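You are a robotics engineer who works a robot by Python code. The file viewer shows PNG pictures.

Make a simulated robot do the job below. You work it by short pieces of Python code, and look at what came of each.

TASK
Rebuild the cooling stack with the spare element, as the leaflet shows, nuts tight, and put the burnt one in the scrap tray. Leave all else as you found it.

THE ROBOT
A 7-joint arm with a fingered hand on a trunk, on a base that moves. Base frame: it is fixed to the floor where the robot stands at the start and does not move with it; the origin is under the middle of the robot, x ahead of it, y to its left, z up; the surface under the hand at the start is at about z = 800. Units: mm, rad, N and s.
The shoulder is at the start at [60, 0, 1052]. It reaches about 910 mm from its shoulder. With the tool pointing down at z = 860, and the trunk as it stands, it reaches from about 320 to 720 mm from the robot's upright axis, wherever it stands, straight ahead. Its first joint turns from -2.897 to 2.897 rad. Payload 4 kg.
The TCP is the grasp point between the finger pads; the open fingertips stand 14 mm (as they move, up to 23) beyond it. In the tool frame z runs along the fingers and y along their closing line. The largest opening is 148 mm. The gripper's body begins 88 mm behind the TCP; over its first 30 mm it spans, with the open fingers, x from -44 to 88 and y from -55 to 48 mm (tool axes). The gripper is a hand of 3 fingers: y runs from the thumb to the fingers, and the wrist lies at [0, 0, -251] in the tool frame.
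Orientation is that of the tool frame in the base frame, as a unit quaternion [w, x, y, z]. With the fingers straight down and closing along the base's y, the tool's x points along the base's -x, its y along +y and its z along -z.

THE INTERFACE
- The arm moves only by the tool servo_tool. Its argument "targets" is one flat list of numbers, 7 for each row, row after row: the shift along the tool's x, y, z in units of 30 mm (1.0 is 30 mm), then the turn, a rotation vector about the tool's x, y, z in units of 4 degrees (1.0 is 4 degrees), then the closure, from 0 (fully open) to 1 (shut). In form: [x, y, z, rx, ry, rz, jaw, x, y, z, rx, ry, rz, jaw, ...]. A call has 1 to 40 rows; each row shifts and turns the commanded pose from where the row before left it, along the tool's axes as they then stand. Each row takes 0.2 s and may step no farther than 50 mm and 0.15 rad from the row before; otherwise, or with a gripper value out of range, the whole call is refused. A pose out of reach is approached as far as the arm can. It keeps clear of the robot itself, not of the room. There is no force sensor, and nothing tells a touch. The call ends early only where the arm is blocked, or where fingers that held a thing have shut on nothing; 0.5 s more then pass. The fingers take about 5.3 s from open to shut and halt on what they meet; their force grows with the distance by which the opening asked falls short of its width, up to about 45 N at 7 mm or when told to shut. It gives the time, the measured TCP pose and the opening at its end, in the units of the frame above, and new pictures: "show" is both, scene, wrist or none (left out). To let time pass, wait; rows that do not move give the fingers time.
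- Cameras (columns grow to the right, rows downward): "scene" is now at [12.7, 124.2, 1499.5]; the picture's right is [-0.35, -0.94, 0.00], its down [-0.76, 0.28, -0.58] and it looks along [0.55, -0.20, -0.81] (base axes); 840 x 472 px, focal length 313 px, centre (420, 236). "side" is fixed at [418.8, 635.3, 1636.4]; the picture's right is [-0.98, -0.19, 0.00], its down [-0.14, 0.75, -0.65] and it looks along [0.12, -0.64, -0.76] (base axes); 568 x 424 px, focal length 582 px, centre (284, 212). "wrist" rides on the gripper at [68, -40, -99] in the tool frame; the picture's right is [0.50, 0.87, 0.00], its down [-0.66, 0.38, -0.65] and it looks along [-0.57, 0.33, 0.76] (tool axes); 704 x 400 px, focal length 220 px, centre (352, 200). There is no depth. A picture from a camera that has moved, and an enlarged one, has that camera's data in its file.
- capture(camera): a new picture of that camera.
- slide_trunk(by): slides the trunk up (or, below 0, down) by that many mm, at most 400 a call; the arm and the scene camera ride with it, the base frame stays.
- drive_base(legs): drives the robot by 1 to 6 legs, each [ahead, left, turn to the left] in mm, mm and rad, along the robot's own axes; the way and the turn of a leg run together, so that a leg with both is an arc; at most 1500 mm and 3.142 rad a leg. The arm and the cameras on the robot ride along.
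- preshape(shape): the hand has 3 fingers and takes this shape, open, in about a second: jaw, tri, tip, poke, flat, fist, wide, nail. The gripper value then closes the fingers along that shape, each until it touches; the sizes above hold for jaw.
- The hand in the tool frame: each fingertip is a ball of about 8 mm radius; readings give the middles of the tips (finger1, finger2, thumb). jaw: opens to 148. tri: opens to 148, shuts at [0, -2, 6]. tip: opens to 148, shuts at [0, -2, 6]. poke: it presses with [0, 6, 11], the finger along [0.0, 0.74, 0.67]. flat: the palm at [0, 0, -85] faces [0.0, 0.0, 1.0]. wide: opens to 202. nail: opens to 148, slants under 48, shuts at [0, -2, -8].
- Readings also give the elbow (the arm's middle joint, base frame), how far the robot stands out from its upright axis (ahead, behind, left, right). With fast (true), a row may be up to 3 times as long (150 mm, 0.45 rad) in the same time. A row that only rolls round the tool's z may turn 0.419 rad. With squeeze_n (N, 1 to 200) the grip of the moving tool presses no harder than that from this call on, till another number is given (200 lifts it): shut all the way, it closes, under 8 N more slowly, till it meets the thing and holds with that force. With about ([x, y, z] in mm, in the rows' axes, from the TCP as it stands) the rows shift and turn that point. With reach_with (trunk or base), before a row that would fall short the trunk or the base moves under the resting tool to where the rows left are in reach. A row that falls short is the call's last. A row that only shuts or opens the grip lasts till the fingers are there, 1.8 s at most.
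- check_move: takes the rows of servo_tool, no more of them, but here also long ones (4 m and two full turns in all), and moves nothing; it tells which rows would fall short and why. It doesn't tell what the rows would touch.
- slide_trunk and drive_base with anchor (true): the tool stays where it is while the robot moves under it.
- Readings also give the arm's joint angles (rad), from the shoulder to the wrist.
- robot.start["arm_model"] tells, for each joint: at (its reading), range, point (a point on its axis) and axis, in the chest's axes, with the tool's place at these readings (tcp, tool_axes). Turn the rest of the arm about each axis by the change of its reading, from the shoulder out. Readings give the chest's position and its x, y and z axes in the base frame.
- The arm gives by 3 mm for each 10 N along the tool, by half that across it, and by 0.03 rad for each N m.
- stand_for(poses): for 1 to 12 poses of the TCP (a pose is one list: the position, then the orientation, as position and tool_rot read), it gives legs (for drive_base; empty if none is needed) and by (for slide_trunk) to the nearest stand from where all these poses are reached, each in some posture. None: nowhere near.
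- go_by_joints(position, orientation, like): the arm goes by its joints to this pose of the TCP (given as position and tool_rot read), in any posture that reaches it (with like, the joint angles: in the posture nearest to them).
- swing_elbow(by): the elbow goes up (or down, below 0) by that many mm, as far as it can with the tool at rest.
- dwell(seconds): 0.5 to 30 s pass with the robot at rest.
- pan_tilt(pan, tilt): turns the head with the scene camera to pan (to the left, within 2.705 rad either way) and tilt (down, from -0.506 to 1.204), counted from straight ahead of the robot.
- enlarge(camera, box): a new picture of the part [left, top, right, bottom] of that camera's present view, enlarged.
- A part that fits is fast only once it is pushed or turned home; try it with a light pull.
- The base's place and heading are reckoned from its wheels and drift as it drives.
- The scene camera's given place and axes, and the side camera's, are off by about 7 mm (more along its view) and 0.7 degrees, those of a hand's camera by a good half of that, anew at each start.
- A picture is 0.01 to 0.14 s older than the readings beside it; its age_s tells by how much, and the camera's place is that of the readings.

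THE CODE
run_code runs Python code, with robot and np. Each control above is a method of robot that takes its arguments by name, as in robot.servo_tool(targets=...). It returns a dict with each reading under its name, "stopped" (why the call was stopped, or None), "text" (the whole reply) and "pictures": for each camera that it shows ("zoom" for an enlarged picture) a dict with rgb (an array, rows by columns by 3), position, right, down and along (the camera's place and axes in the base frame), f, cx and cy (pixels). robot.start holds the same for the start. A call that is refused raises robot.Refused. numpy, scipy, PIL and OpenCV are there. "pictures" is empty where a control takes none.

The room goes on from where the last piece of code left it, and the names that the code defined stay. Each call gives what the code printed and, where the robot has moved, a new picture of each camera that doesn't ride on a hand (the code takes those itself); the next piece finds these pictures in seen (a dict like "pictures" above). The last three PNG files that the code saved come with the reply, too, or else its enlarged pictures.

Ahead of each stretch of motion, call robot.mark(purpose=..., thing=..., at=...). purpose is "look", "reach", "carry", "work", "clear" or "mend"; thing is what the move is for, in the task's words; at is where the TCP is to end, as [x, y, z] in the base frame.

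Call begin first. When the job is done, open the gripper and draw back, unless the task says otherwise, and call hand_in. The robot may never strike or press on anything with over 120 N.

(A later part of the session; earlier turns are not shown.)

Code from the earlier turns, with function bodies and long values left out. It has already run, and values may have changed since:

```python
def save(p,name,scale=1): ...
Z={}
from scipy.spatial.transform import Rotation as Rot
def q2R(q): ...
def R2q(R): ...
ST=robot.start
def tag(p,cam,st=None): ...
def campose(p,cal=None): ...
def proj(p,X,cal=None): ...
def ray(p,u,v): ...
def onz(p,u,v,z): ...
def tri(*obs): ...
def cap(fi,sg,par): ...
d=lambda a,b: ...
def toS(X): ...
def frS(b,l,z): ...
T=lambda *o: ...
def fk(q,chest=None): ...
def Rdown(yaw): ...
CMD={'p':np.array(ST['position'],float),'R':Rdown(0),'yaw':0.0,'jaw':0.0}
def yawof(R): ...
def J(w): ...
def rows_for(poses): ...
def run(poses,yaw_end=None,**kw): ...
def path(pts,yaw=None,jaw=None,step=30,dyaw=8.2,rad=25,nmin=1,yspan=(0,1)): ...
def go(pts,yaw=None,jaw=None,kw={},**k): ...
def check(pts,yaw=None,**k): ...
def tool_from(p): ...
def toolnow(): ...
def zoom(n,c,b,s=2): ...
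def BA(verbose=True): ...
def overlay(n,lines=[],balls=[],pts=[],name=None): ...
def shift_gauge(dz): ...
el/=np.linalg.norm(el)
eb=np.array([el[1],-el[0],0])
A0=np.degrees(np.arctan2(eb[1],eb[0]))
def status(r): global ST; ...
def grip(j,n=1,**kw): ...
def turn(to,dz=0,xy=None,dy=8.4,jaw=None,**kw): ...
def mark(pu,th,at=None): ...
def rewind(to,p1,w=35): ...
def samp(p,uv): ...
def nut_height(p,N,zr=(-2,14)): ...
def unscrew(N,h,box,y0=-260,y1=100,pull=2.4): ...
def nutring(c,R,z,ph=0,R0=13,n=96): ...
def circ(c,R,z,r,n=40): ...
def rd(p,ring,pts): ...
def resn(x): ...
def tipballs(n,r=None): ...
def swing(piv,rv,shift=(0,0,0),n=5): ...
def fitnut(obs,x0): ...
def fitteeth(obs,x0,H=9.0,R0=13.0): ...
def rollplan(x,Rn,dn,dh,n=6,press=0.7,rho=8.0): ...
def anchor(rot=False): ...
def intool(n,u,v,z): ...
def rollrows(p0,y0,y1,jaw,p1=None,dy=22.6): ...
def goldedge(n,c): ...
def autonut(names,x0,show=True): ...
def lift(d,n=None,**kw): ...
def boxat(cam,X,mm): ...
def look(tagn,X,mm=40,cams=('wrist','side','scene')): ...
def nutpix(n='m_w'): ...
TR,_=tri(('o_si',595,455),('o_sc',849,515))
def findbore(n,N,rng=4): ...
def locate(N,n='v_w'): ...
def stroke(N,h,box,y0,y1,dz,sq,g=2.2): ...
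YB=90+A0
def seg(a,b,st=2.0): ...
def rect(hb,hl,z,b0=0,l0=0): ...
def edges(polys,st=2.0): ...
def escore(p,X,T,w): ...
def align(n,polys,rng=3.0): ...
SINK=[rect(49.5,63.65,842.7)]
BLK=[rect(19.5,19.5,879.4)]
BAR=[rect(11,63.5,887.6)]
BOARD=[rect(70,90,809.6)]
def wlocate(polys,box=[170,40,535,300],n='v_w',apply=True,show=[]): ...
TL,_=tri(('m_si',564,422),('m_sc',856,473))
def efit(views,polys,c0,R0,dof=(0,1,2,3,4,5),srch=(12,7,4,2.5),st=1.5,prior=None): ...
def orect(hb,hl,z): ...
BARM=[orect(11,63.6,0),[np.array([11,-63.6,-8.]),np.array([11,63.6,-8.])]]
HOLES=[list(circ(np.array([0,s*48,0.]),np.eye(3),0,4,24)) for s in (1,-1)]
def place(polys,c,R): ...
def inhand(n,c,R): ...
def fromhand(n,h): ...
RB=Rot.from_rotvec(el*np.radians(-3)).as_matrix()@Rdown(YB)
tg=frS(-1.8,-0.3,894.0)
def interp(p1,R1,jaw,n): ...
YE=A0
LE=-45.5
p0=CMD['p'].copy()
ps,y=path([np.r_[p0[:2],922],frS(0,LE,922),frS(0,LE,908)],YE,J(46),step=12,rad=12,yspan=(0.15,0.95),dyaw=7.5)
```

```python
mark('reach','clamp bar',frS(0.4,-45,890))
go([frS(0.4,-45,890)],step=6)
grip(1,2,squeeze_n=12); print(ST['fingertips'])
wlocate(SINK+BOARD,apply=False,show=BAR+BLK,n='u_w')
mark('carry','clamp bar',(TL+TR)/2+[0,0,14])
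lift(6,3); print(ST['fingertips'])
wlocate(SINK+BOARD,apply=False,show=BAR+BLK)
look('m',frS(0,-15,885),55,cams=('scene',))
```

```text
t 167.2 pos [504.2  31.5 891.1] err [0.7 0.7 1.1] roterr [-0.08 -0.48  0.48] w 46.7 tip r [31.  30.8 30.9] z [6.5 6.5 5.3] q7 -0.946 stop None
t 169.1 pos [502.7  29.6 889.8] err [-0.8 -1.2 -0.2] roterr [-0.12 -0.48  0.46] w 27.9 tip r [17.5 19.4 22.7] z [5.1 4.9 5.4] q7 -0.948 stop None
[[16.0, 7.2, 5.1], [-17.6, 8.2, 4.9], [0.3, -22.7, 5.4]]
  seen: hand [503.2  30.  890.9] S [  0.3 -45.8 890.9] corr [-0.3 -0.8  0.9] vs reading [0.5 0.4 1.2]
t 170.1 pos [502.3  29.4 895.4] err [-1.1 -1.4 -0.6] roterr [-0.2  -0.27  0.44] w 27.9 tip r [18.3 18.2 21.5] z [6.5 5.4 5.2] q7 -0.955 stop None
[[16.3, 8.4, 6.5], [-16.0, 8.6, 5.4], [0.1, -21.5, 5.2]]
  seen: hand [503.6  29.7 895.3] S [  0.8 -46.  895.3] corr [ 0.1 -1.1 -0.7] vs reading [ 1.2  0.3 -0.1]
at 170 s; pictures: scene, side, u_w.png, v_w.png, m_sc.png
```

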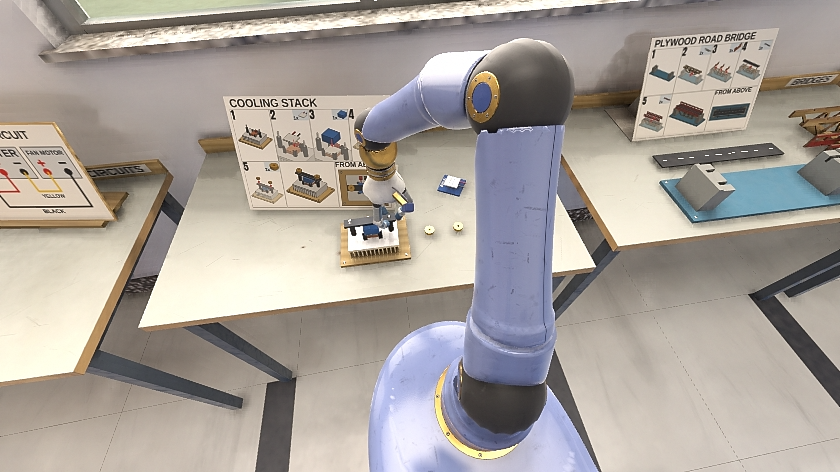

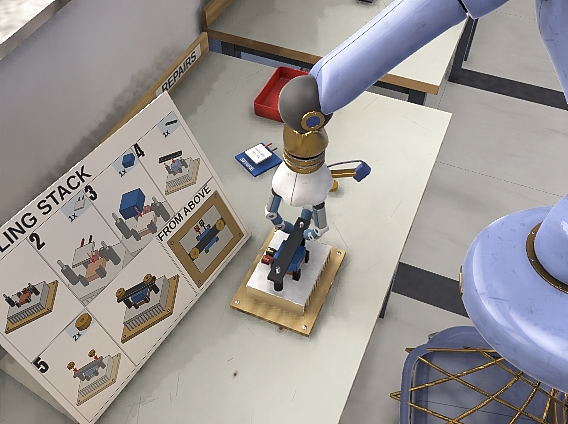

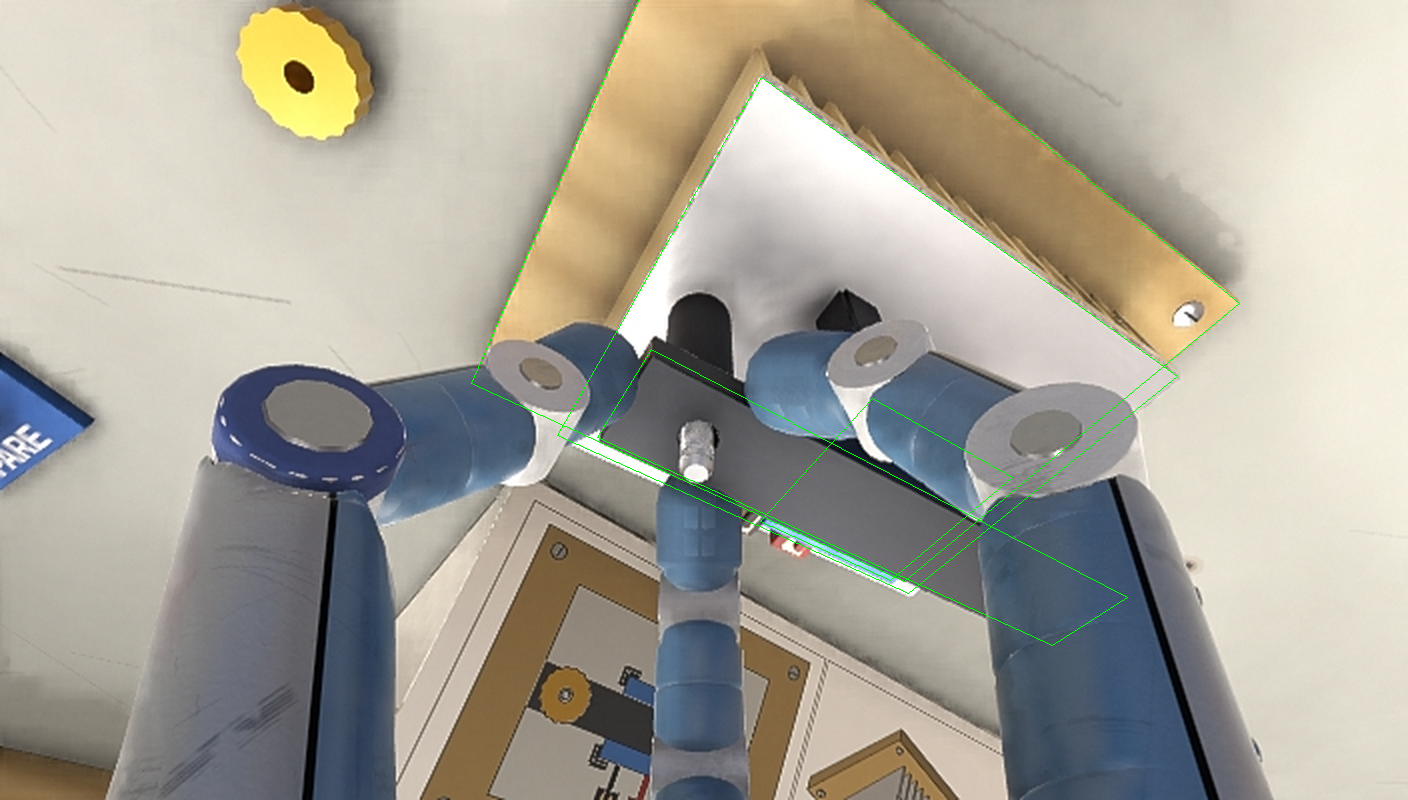

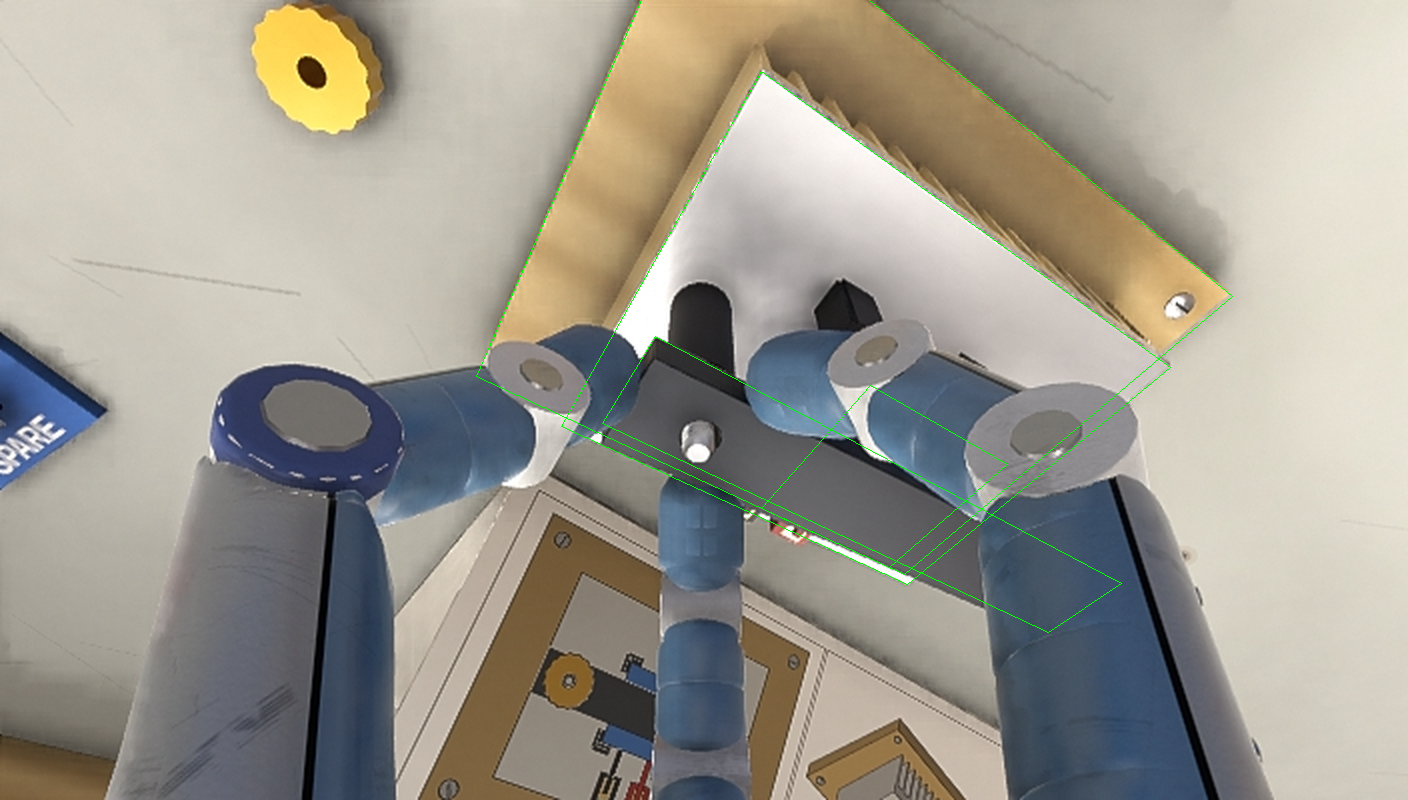

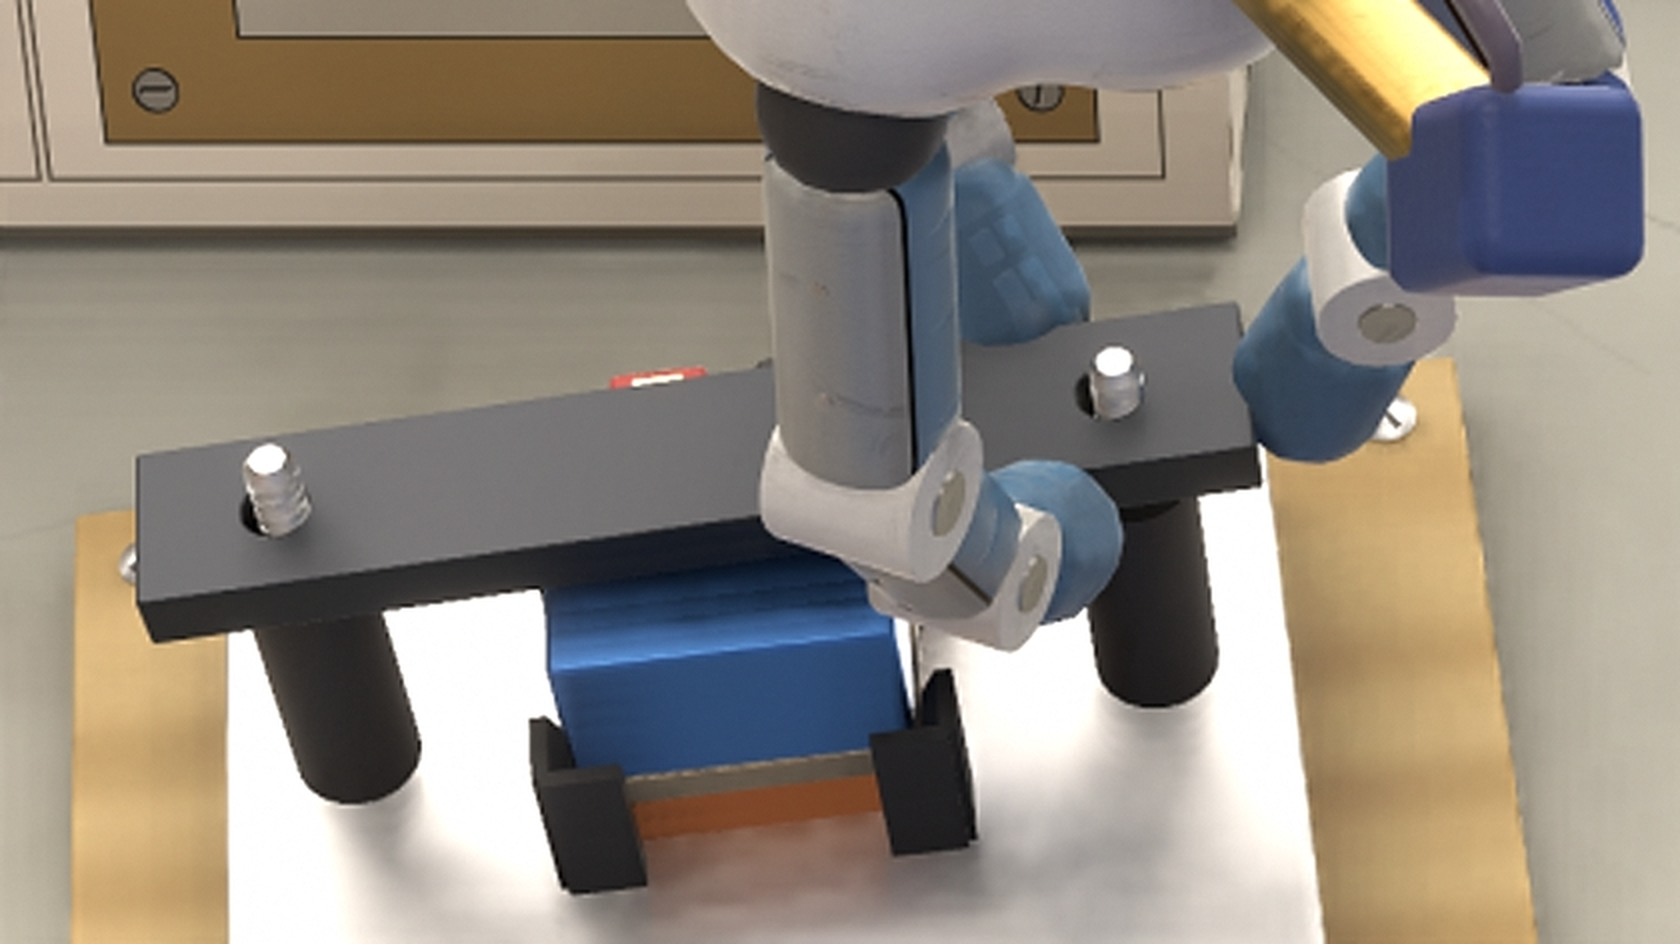

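```python
import inspect
print(CMD)
look('s0',frS(0,0,890),90)
```

```text
{'p': array([503.468,  30.759, 896.   ]), 'R': array([[-0.976,  0.219,  0.   ],
       [ 0.219,  0.976,  0.   ],
       [ 0.   ,  0.   , -1.   ]]), 'yaw': np.float64(-12.668539098885214), 'jaw': 1}
at 170 s; pictures: s0_w.png, s0_si.png, s0_sc.png
```

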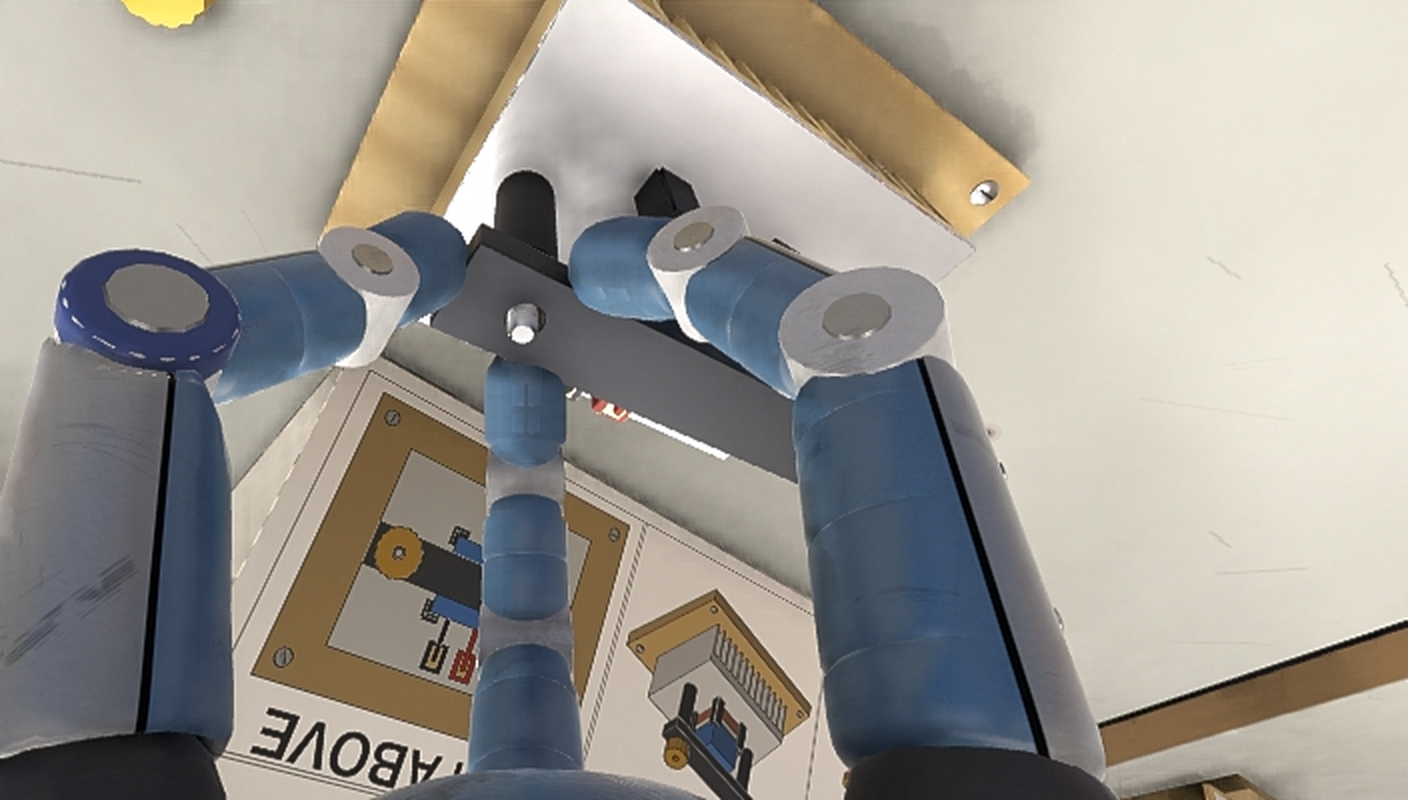

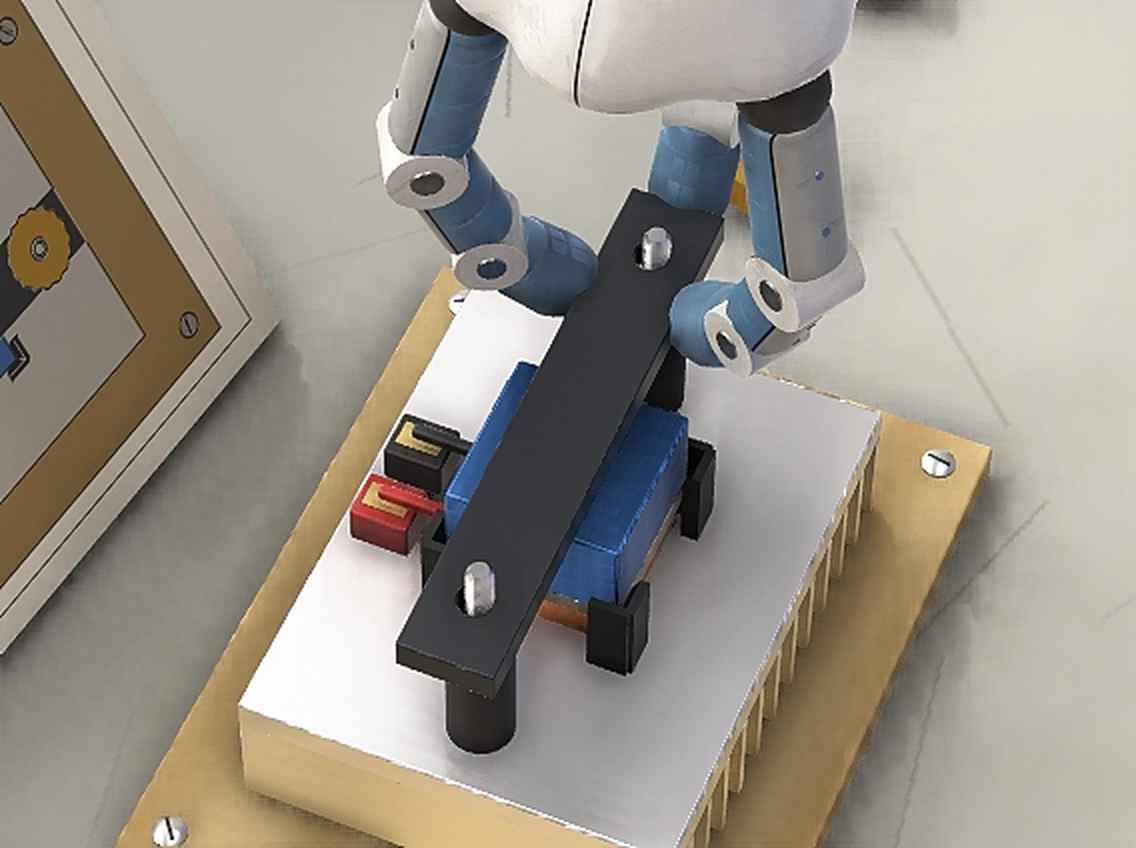

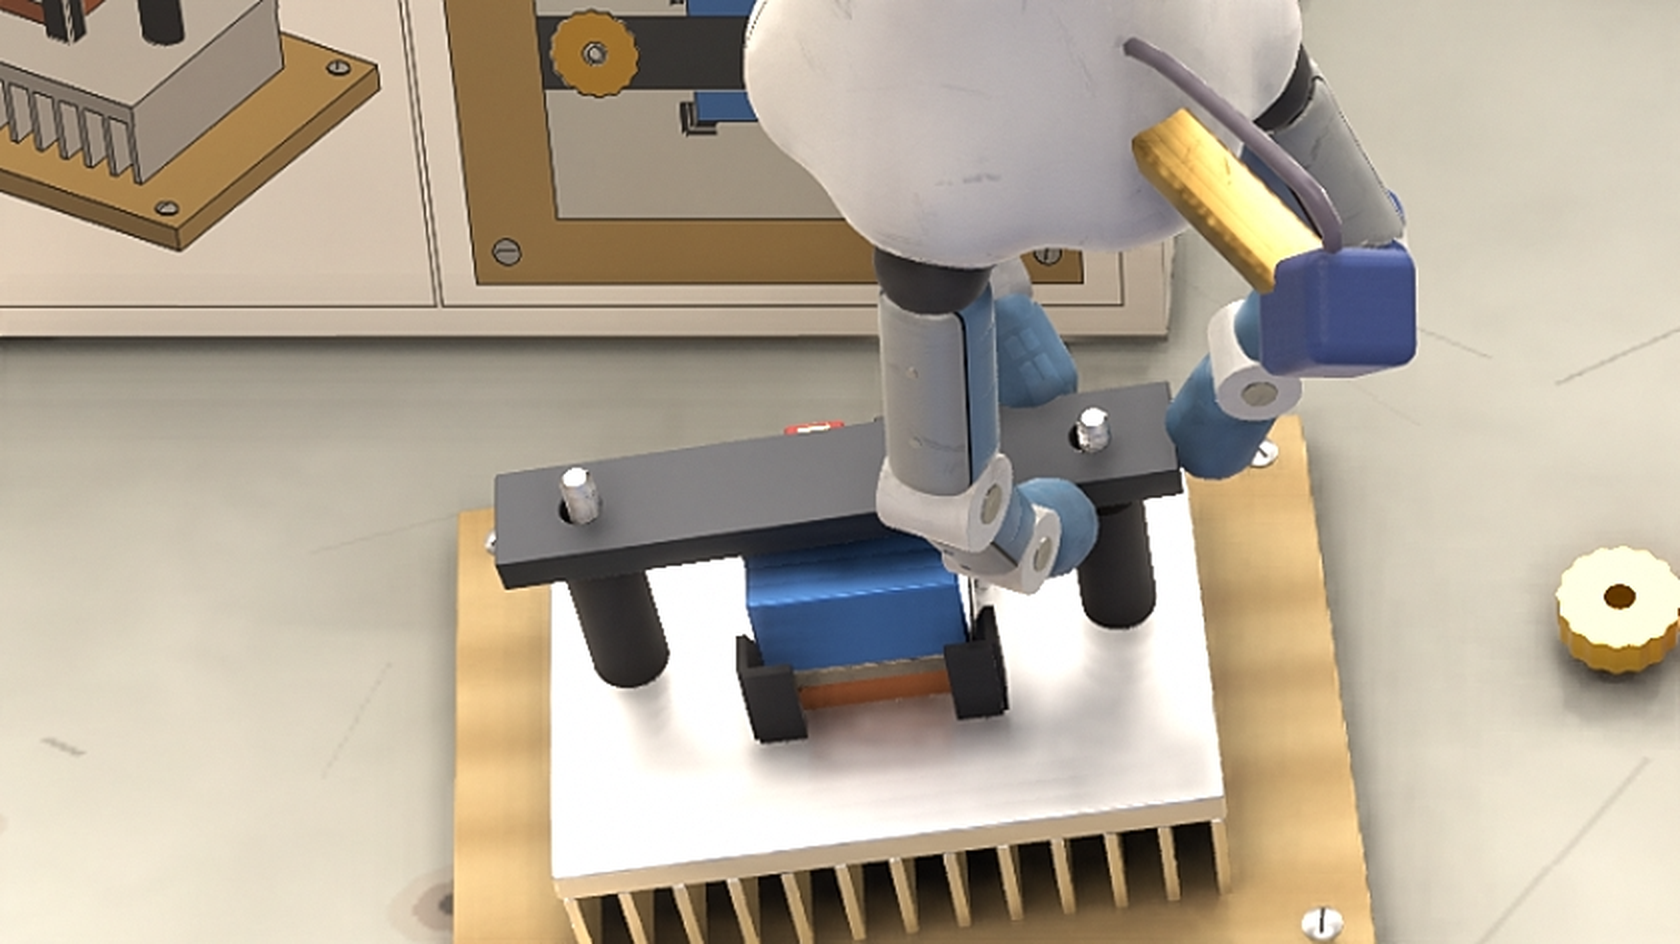

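```python
mark('carry','clamp bar',frS(0,-46,899))
r=run(swing(frS(0,-48,888),np.radians(2.0)*eb,-0.8*el+np.array([0,0,3.0]),4))
print(r['text'][:600])
look('s1',frS(0,0,890),90)
```

```text
t 171.2 pos [503.1  30.6 899.3] err [-0.2  0.8  0.2] roterr [ 0.05 -0.41  0.1 ] w 27.8 tip r [18.6 18.9 21.1] z [5.3 4.7 5.4] q7 -0.995 stop None
time_s: 171.2
position: [503.8, 28.1, 901.5]
tool_rot: [0.004, 0.109, 0.994, 0.018]
grip_width: 27.8
shape: jaw
fingertips: [[16.1, 9.3, 5.3], [-16.3, 9.6, 4.7], [-0.1, -21.1, 5.4]]
joint angles: [0.469, 0.522, 0.656, 1.866, -0.368, 0.866, -0.995]
elbow: [245.4, -67.7, 1329.7]
joints allow a turn about the tool's z of: [5.236, -2.618]
trunk travel left (down, up): [-487.0, 103.0]
robot x, y, heading: [3.2, -1.2, -0.003]
stands out: [564.0, 285.0, 315.0, 261.0]
chest position: [-0.1, -0.7, 1051.1]
chest axes: [[1.0, 0.0001, 0.0], [-0.0001, 1.0, 0.0002], [0.0, -0.0002, 1.0]]
head pan, tilt: [-0.
at 171 s; pictures: scene, side, s1_w.png, s1_si.png, s1_sc.png
```

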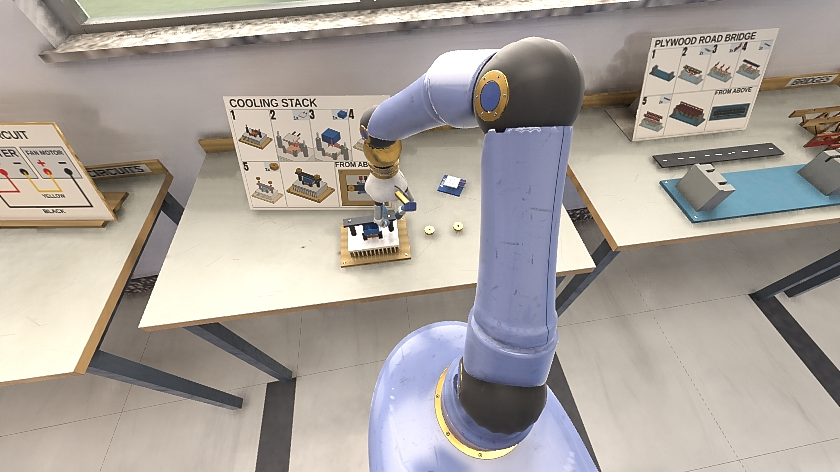

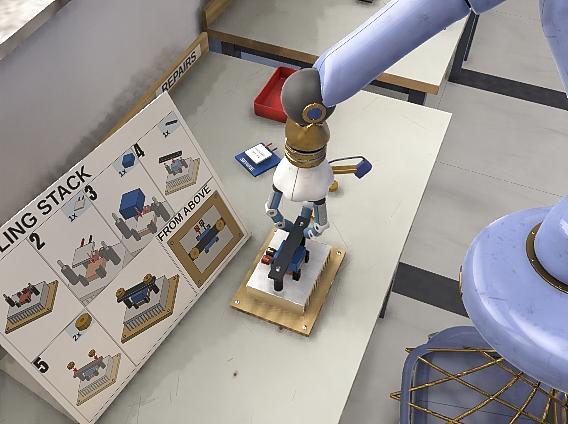

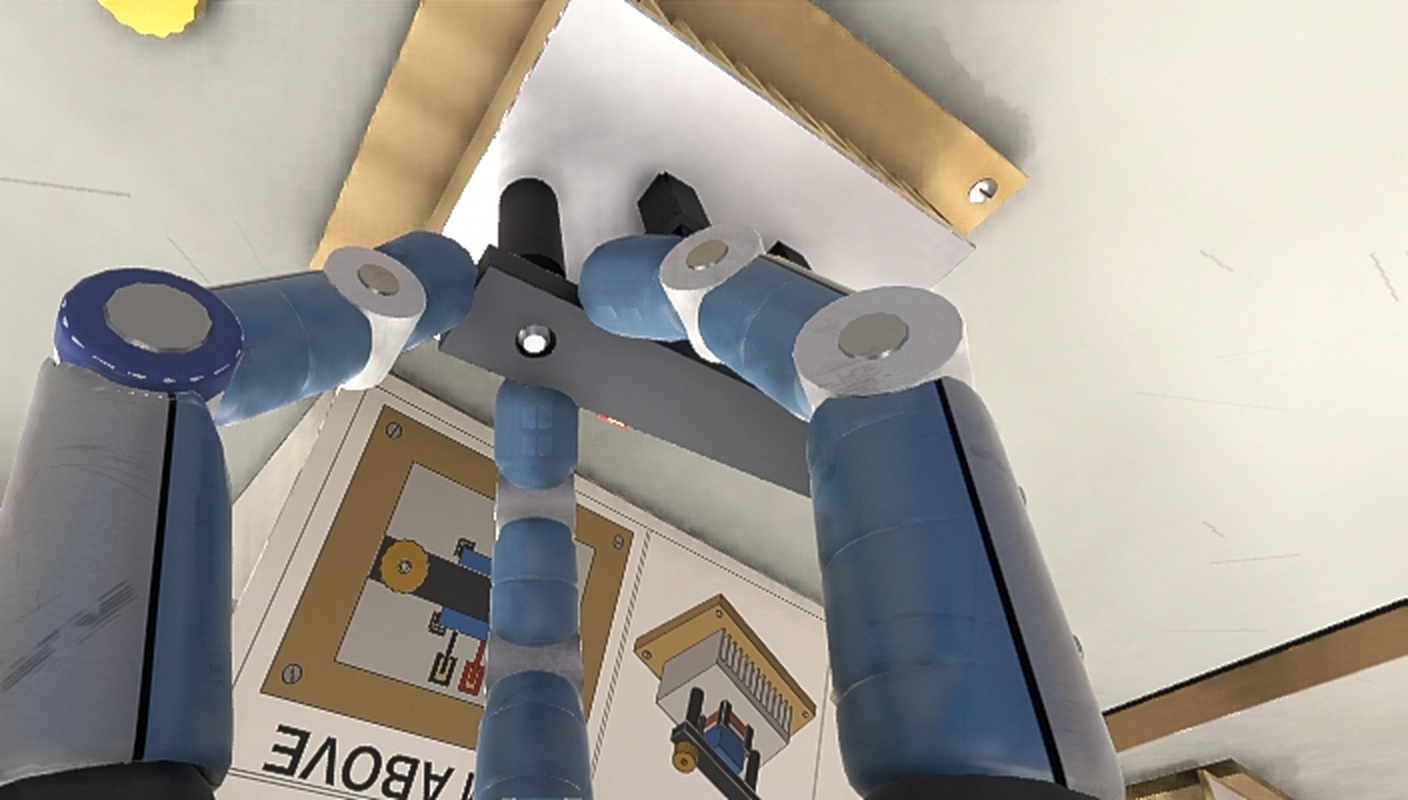

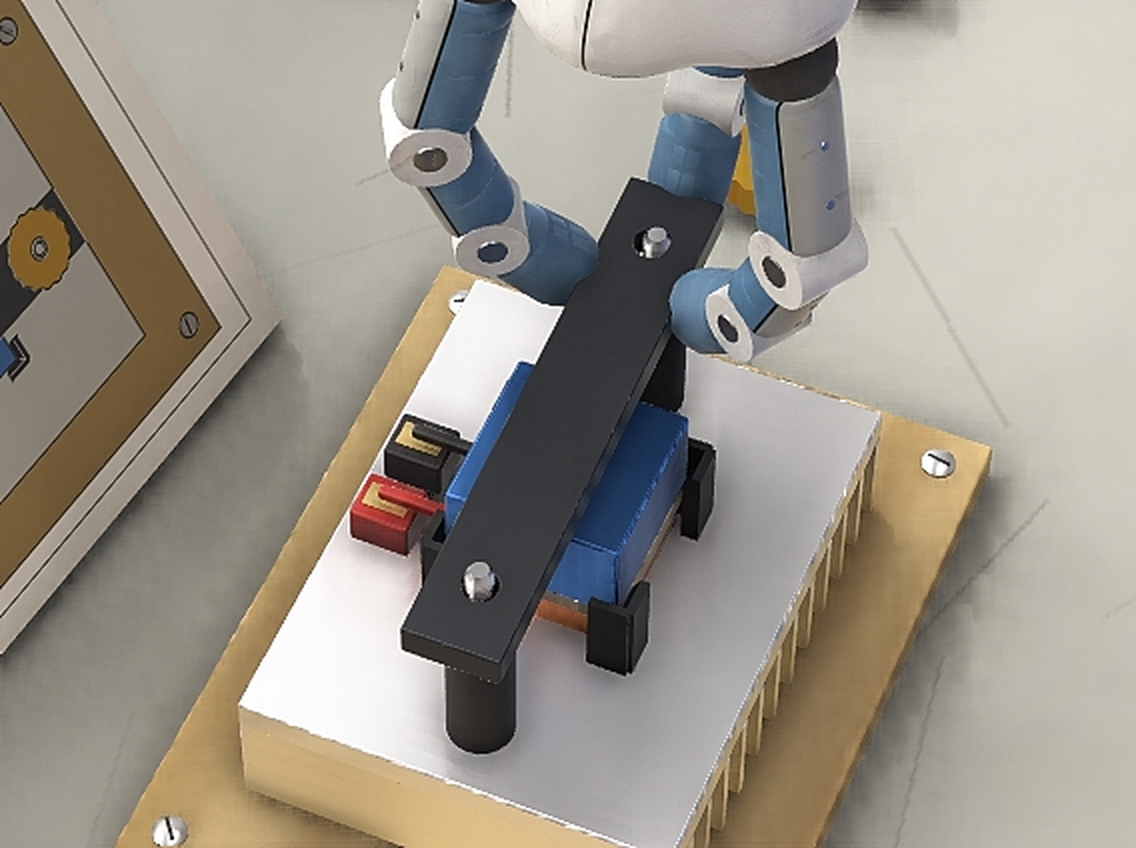

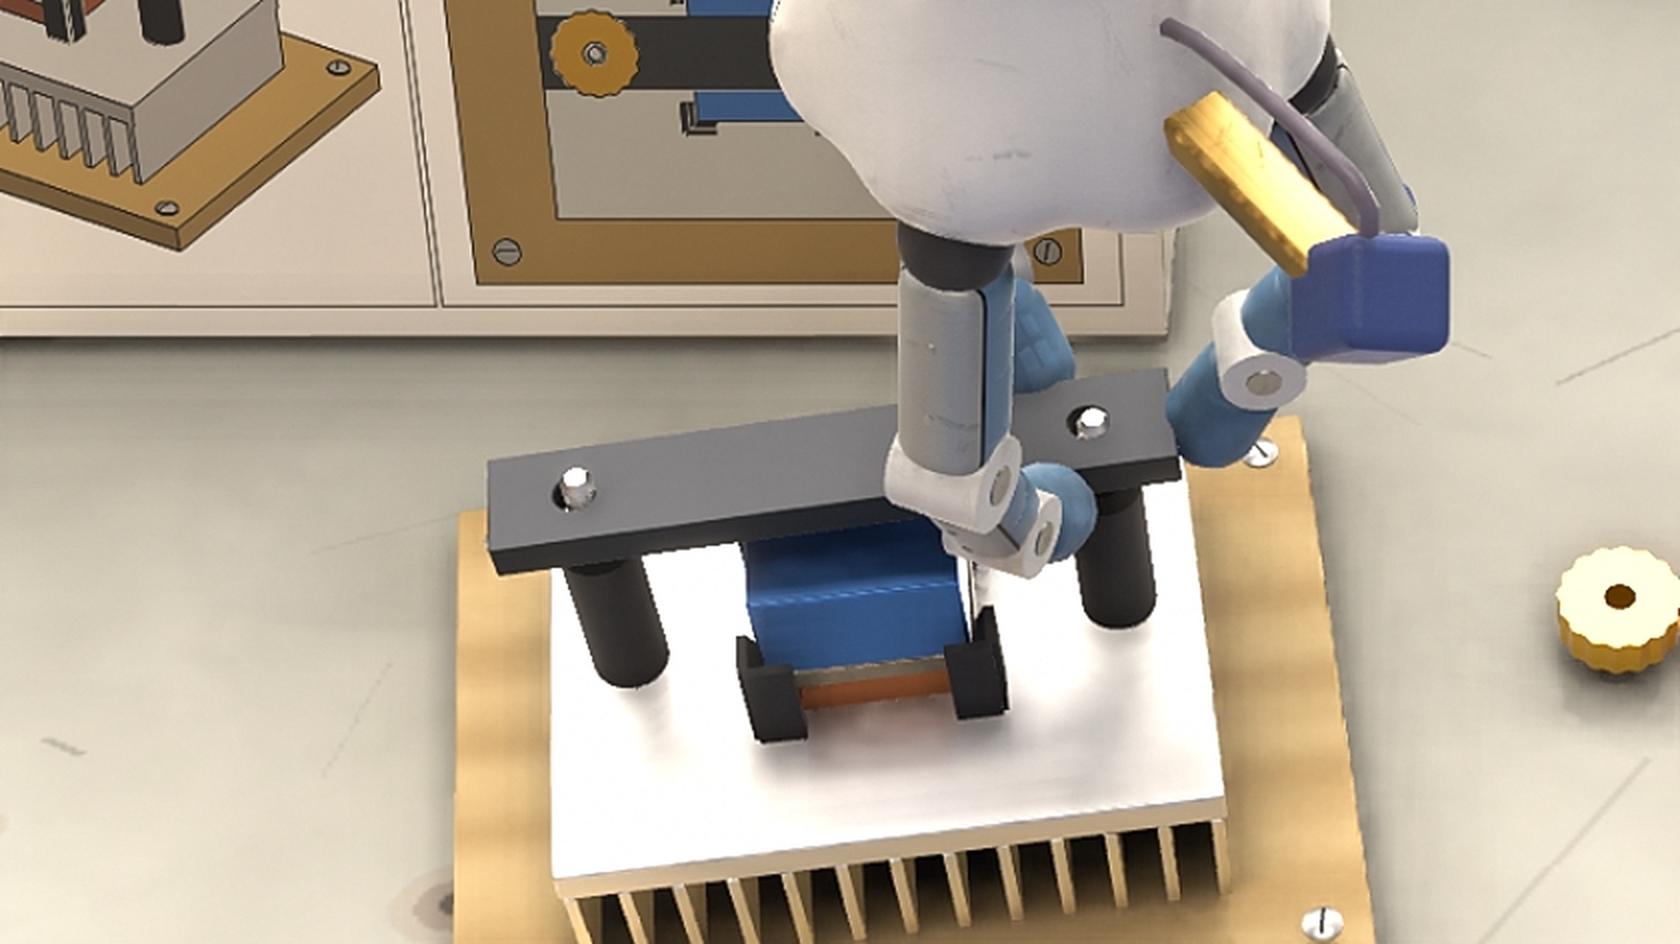

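```python
mark('carry','clamp bar',frS(0,-46,905))
r=run(swing(frS(0,-48,891),np.radians(1.5)*eb,-0.3*el-0.3*eb+np.array([0,0,6.0]),5))
look('s2',frS(0,0,890),90)
```

```text
t 172.7 pos [501.7  29.1 906.7] err [-1.1 -0.2  1.5] roterr [-0.21 -0.22  0.18] w 27.6 tip r [18.4 19.3 21.1] z [5.6 6.  5.4] q7 -1.021 stop None
at 173 s; pictures: scene, side, s2_w.png, s2_si.png, s2_sc.png
```

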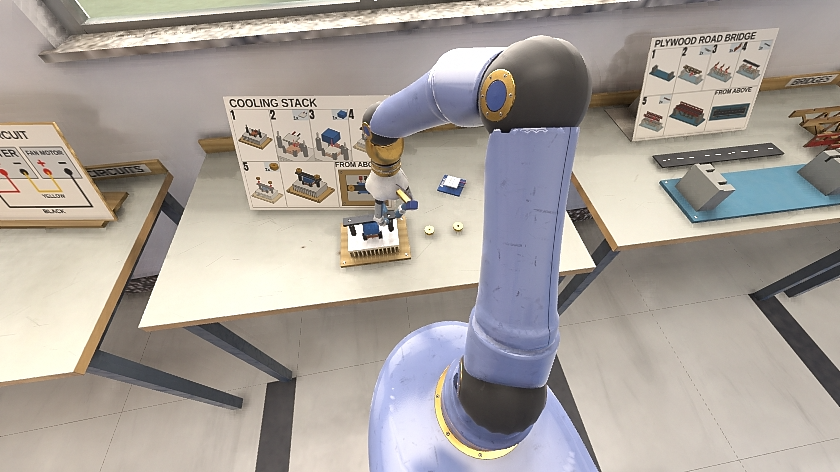

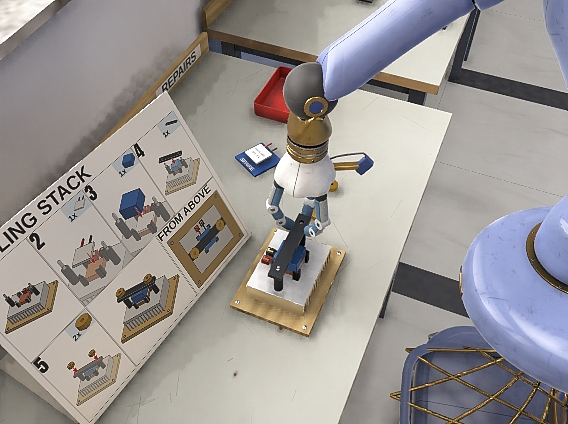

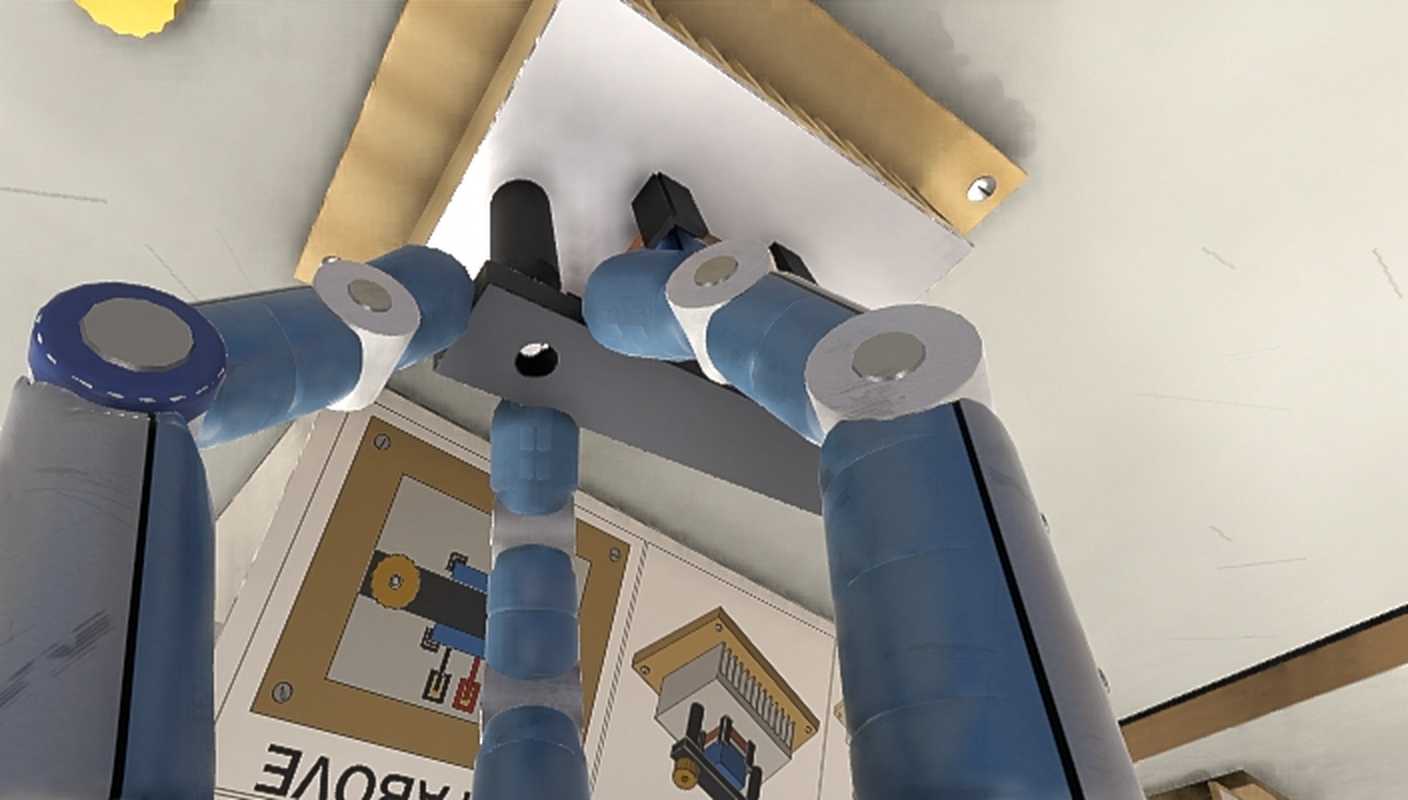

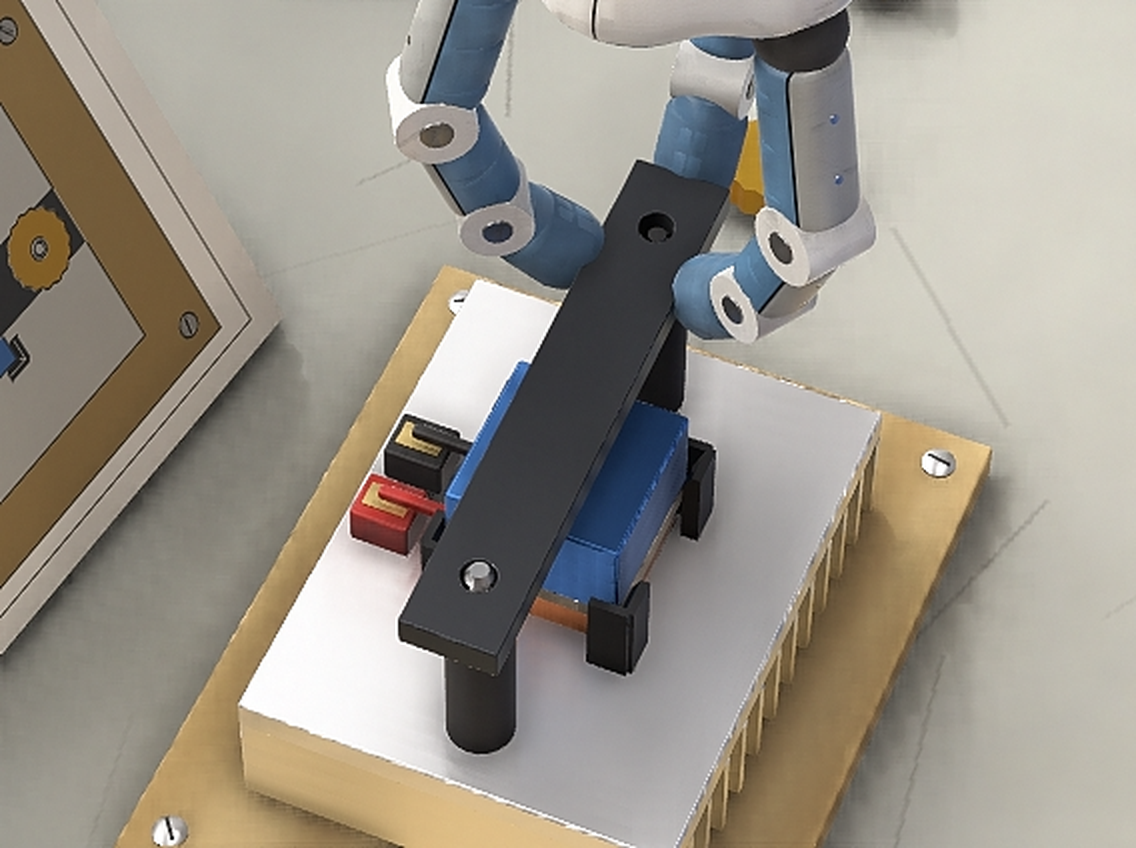

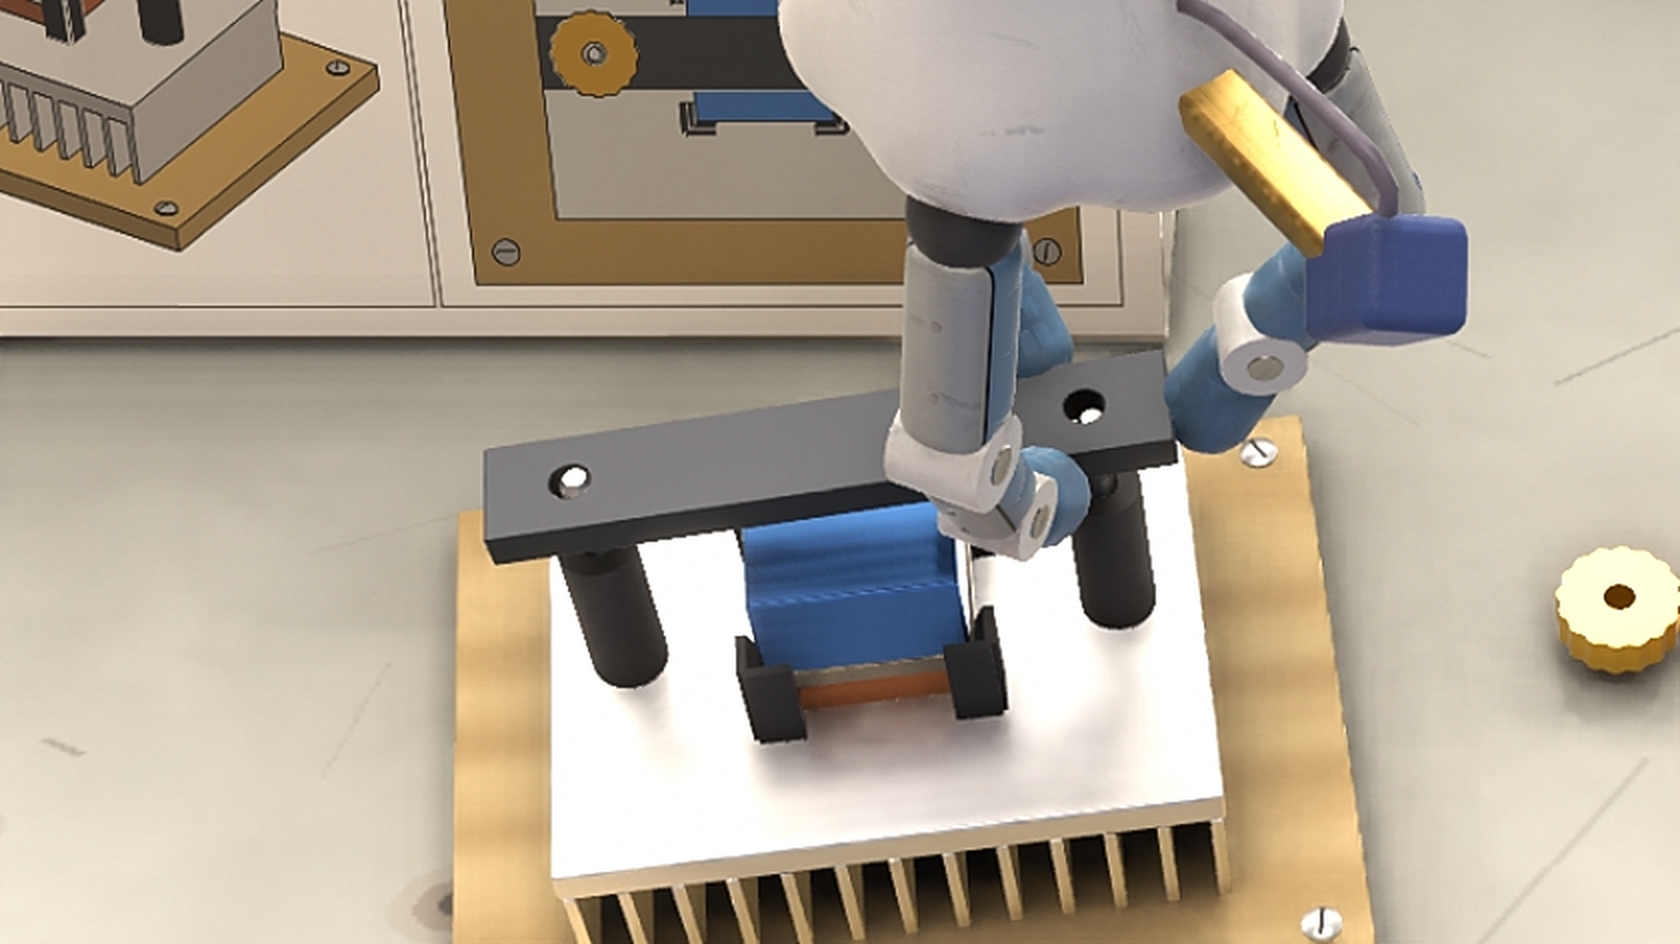

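```python
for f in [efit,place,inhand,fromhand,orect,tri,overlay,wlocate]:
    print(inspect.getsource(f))
print(BARM); print([h.shape for h in HOLES])
look('s3',frS(0,-52,898),28)
```

```text
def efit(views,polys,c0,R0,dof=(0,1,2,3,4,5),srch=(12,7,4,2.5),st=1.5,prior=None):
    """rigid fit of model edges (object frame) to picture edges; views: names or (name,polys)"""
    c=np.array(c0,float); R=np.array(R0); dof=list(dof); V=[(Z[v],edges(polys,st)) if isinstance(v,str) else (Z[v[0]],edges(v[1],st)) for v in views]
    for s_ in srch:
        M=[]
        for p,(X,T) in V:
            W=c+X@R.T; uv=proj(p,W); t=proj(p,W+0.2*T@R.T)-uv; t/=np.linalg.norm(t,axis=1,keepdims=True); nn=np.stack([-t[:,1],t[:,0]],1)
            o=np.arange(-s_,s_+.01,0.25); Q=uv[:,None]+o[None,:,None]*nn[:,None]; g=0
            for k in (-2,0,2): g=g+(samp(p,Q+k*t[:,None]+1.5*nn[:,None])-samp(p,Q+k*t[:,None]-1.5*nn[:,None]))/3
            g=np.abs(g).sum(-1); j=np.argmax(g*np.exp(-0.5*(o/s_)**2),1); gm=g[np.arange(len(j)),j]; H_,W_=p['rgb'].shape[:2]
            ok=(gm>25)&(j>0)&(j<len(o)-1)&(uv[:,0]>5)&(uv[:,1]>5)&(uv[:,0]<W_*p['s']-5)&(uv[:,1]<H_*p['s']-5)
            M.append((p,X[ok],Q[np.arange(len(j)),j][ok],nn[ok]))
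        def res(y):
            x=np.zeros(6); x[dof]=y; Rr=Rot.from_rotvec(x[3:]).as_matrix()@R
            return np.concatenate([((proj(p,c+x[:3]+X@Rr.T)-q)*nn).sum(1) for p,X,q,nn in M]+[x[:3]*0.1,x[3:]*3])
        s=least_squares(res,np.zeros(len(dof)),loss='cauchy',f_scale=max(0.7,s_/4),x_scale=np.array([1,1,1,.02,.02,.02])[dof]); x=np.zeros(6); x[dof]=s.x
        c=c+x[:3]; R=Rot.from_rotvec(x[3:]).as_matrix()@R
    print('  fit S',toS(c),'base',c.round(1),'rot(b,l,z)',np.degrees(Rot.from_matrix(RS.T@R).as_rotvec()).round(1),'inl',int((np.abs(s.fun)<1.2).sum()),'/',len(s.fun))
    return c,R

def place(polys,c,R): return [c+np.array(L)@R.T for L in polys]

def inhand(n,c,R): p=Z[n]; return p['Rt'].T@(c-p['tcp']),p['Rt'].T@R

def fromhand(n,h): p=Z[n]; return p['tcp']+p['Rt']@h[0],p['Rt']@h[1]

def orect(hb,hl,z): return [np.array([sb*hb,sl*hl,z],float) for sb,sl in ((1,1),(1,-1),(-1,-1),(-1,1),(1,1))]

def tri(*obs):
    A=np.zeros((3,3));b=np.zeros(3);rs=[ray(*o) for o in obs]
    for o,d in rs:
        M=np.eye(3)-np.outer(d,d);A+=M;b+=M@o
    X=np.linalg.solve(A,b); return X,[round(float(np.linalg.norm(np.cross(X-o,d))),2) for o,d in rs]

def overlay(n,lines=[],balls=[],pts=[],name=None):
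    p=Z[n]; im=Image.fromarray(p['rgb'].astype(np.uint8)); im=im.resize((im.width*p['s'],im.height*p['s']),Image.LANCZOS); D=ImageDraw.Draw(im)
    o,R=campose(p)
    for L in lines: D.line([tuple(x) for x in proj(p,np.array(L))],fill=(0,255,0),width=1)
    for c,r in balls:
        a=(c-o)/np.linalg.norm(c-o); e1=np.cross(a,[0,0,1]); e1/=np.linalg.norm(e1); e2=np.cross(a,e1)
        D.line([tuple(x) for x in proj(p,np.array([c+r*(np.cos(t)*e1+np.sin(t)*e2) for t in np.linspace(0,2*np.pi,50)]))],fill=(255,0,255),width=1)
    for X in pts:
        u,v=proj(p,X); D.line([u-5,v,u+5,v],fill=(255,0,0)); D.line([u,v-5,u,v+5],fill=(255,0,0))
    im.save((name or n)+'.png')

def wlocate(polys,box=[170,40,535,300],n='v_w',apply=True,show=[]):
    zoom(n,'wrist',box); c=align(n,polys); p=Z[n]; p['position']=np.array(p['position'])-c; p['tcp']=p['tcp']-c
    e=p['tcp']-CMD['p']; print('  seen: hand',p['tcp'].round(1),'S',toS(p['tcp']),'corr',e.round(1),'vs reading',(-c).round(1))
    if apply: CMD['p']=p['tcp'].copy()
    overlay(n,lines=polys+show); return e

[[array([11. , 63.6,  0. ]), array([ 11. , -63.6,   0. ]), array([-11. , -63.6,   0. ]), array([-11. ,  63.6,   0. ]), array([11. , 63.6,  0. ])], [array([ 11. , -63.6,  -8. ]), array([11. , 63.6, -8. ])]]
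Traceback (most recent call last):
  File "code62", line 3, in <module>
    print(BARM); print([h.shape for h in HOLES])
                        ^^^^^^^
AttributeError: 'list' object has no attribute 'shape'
at 173 s; pictures: none, as the robot has not moved
```

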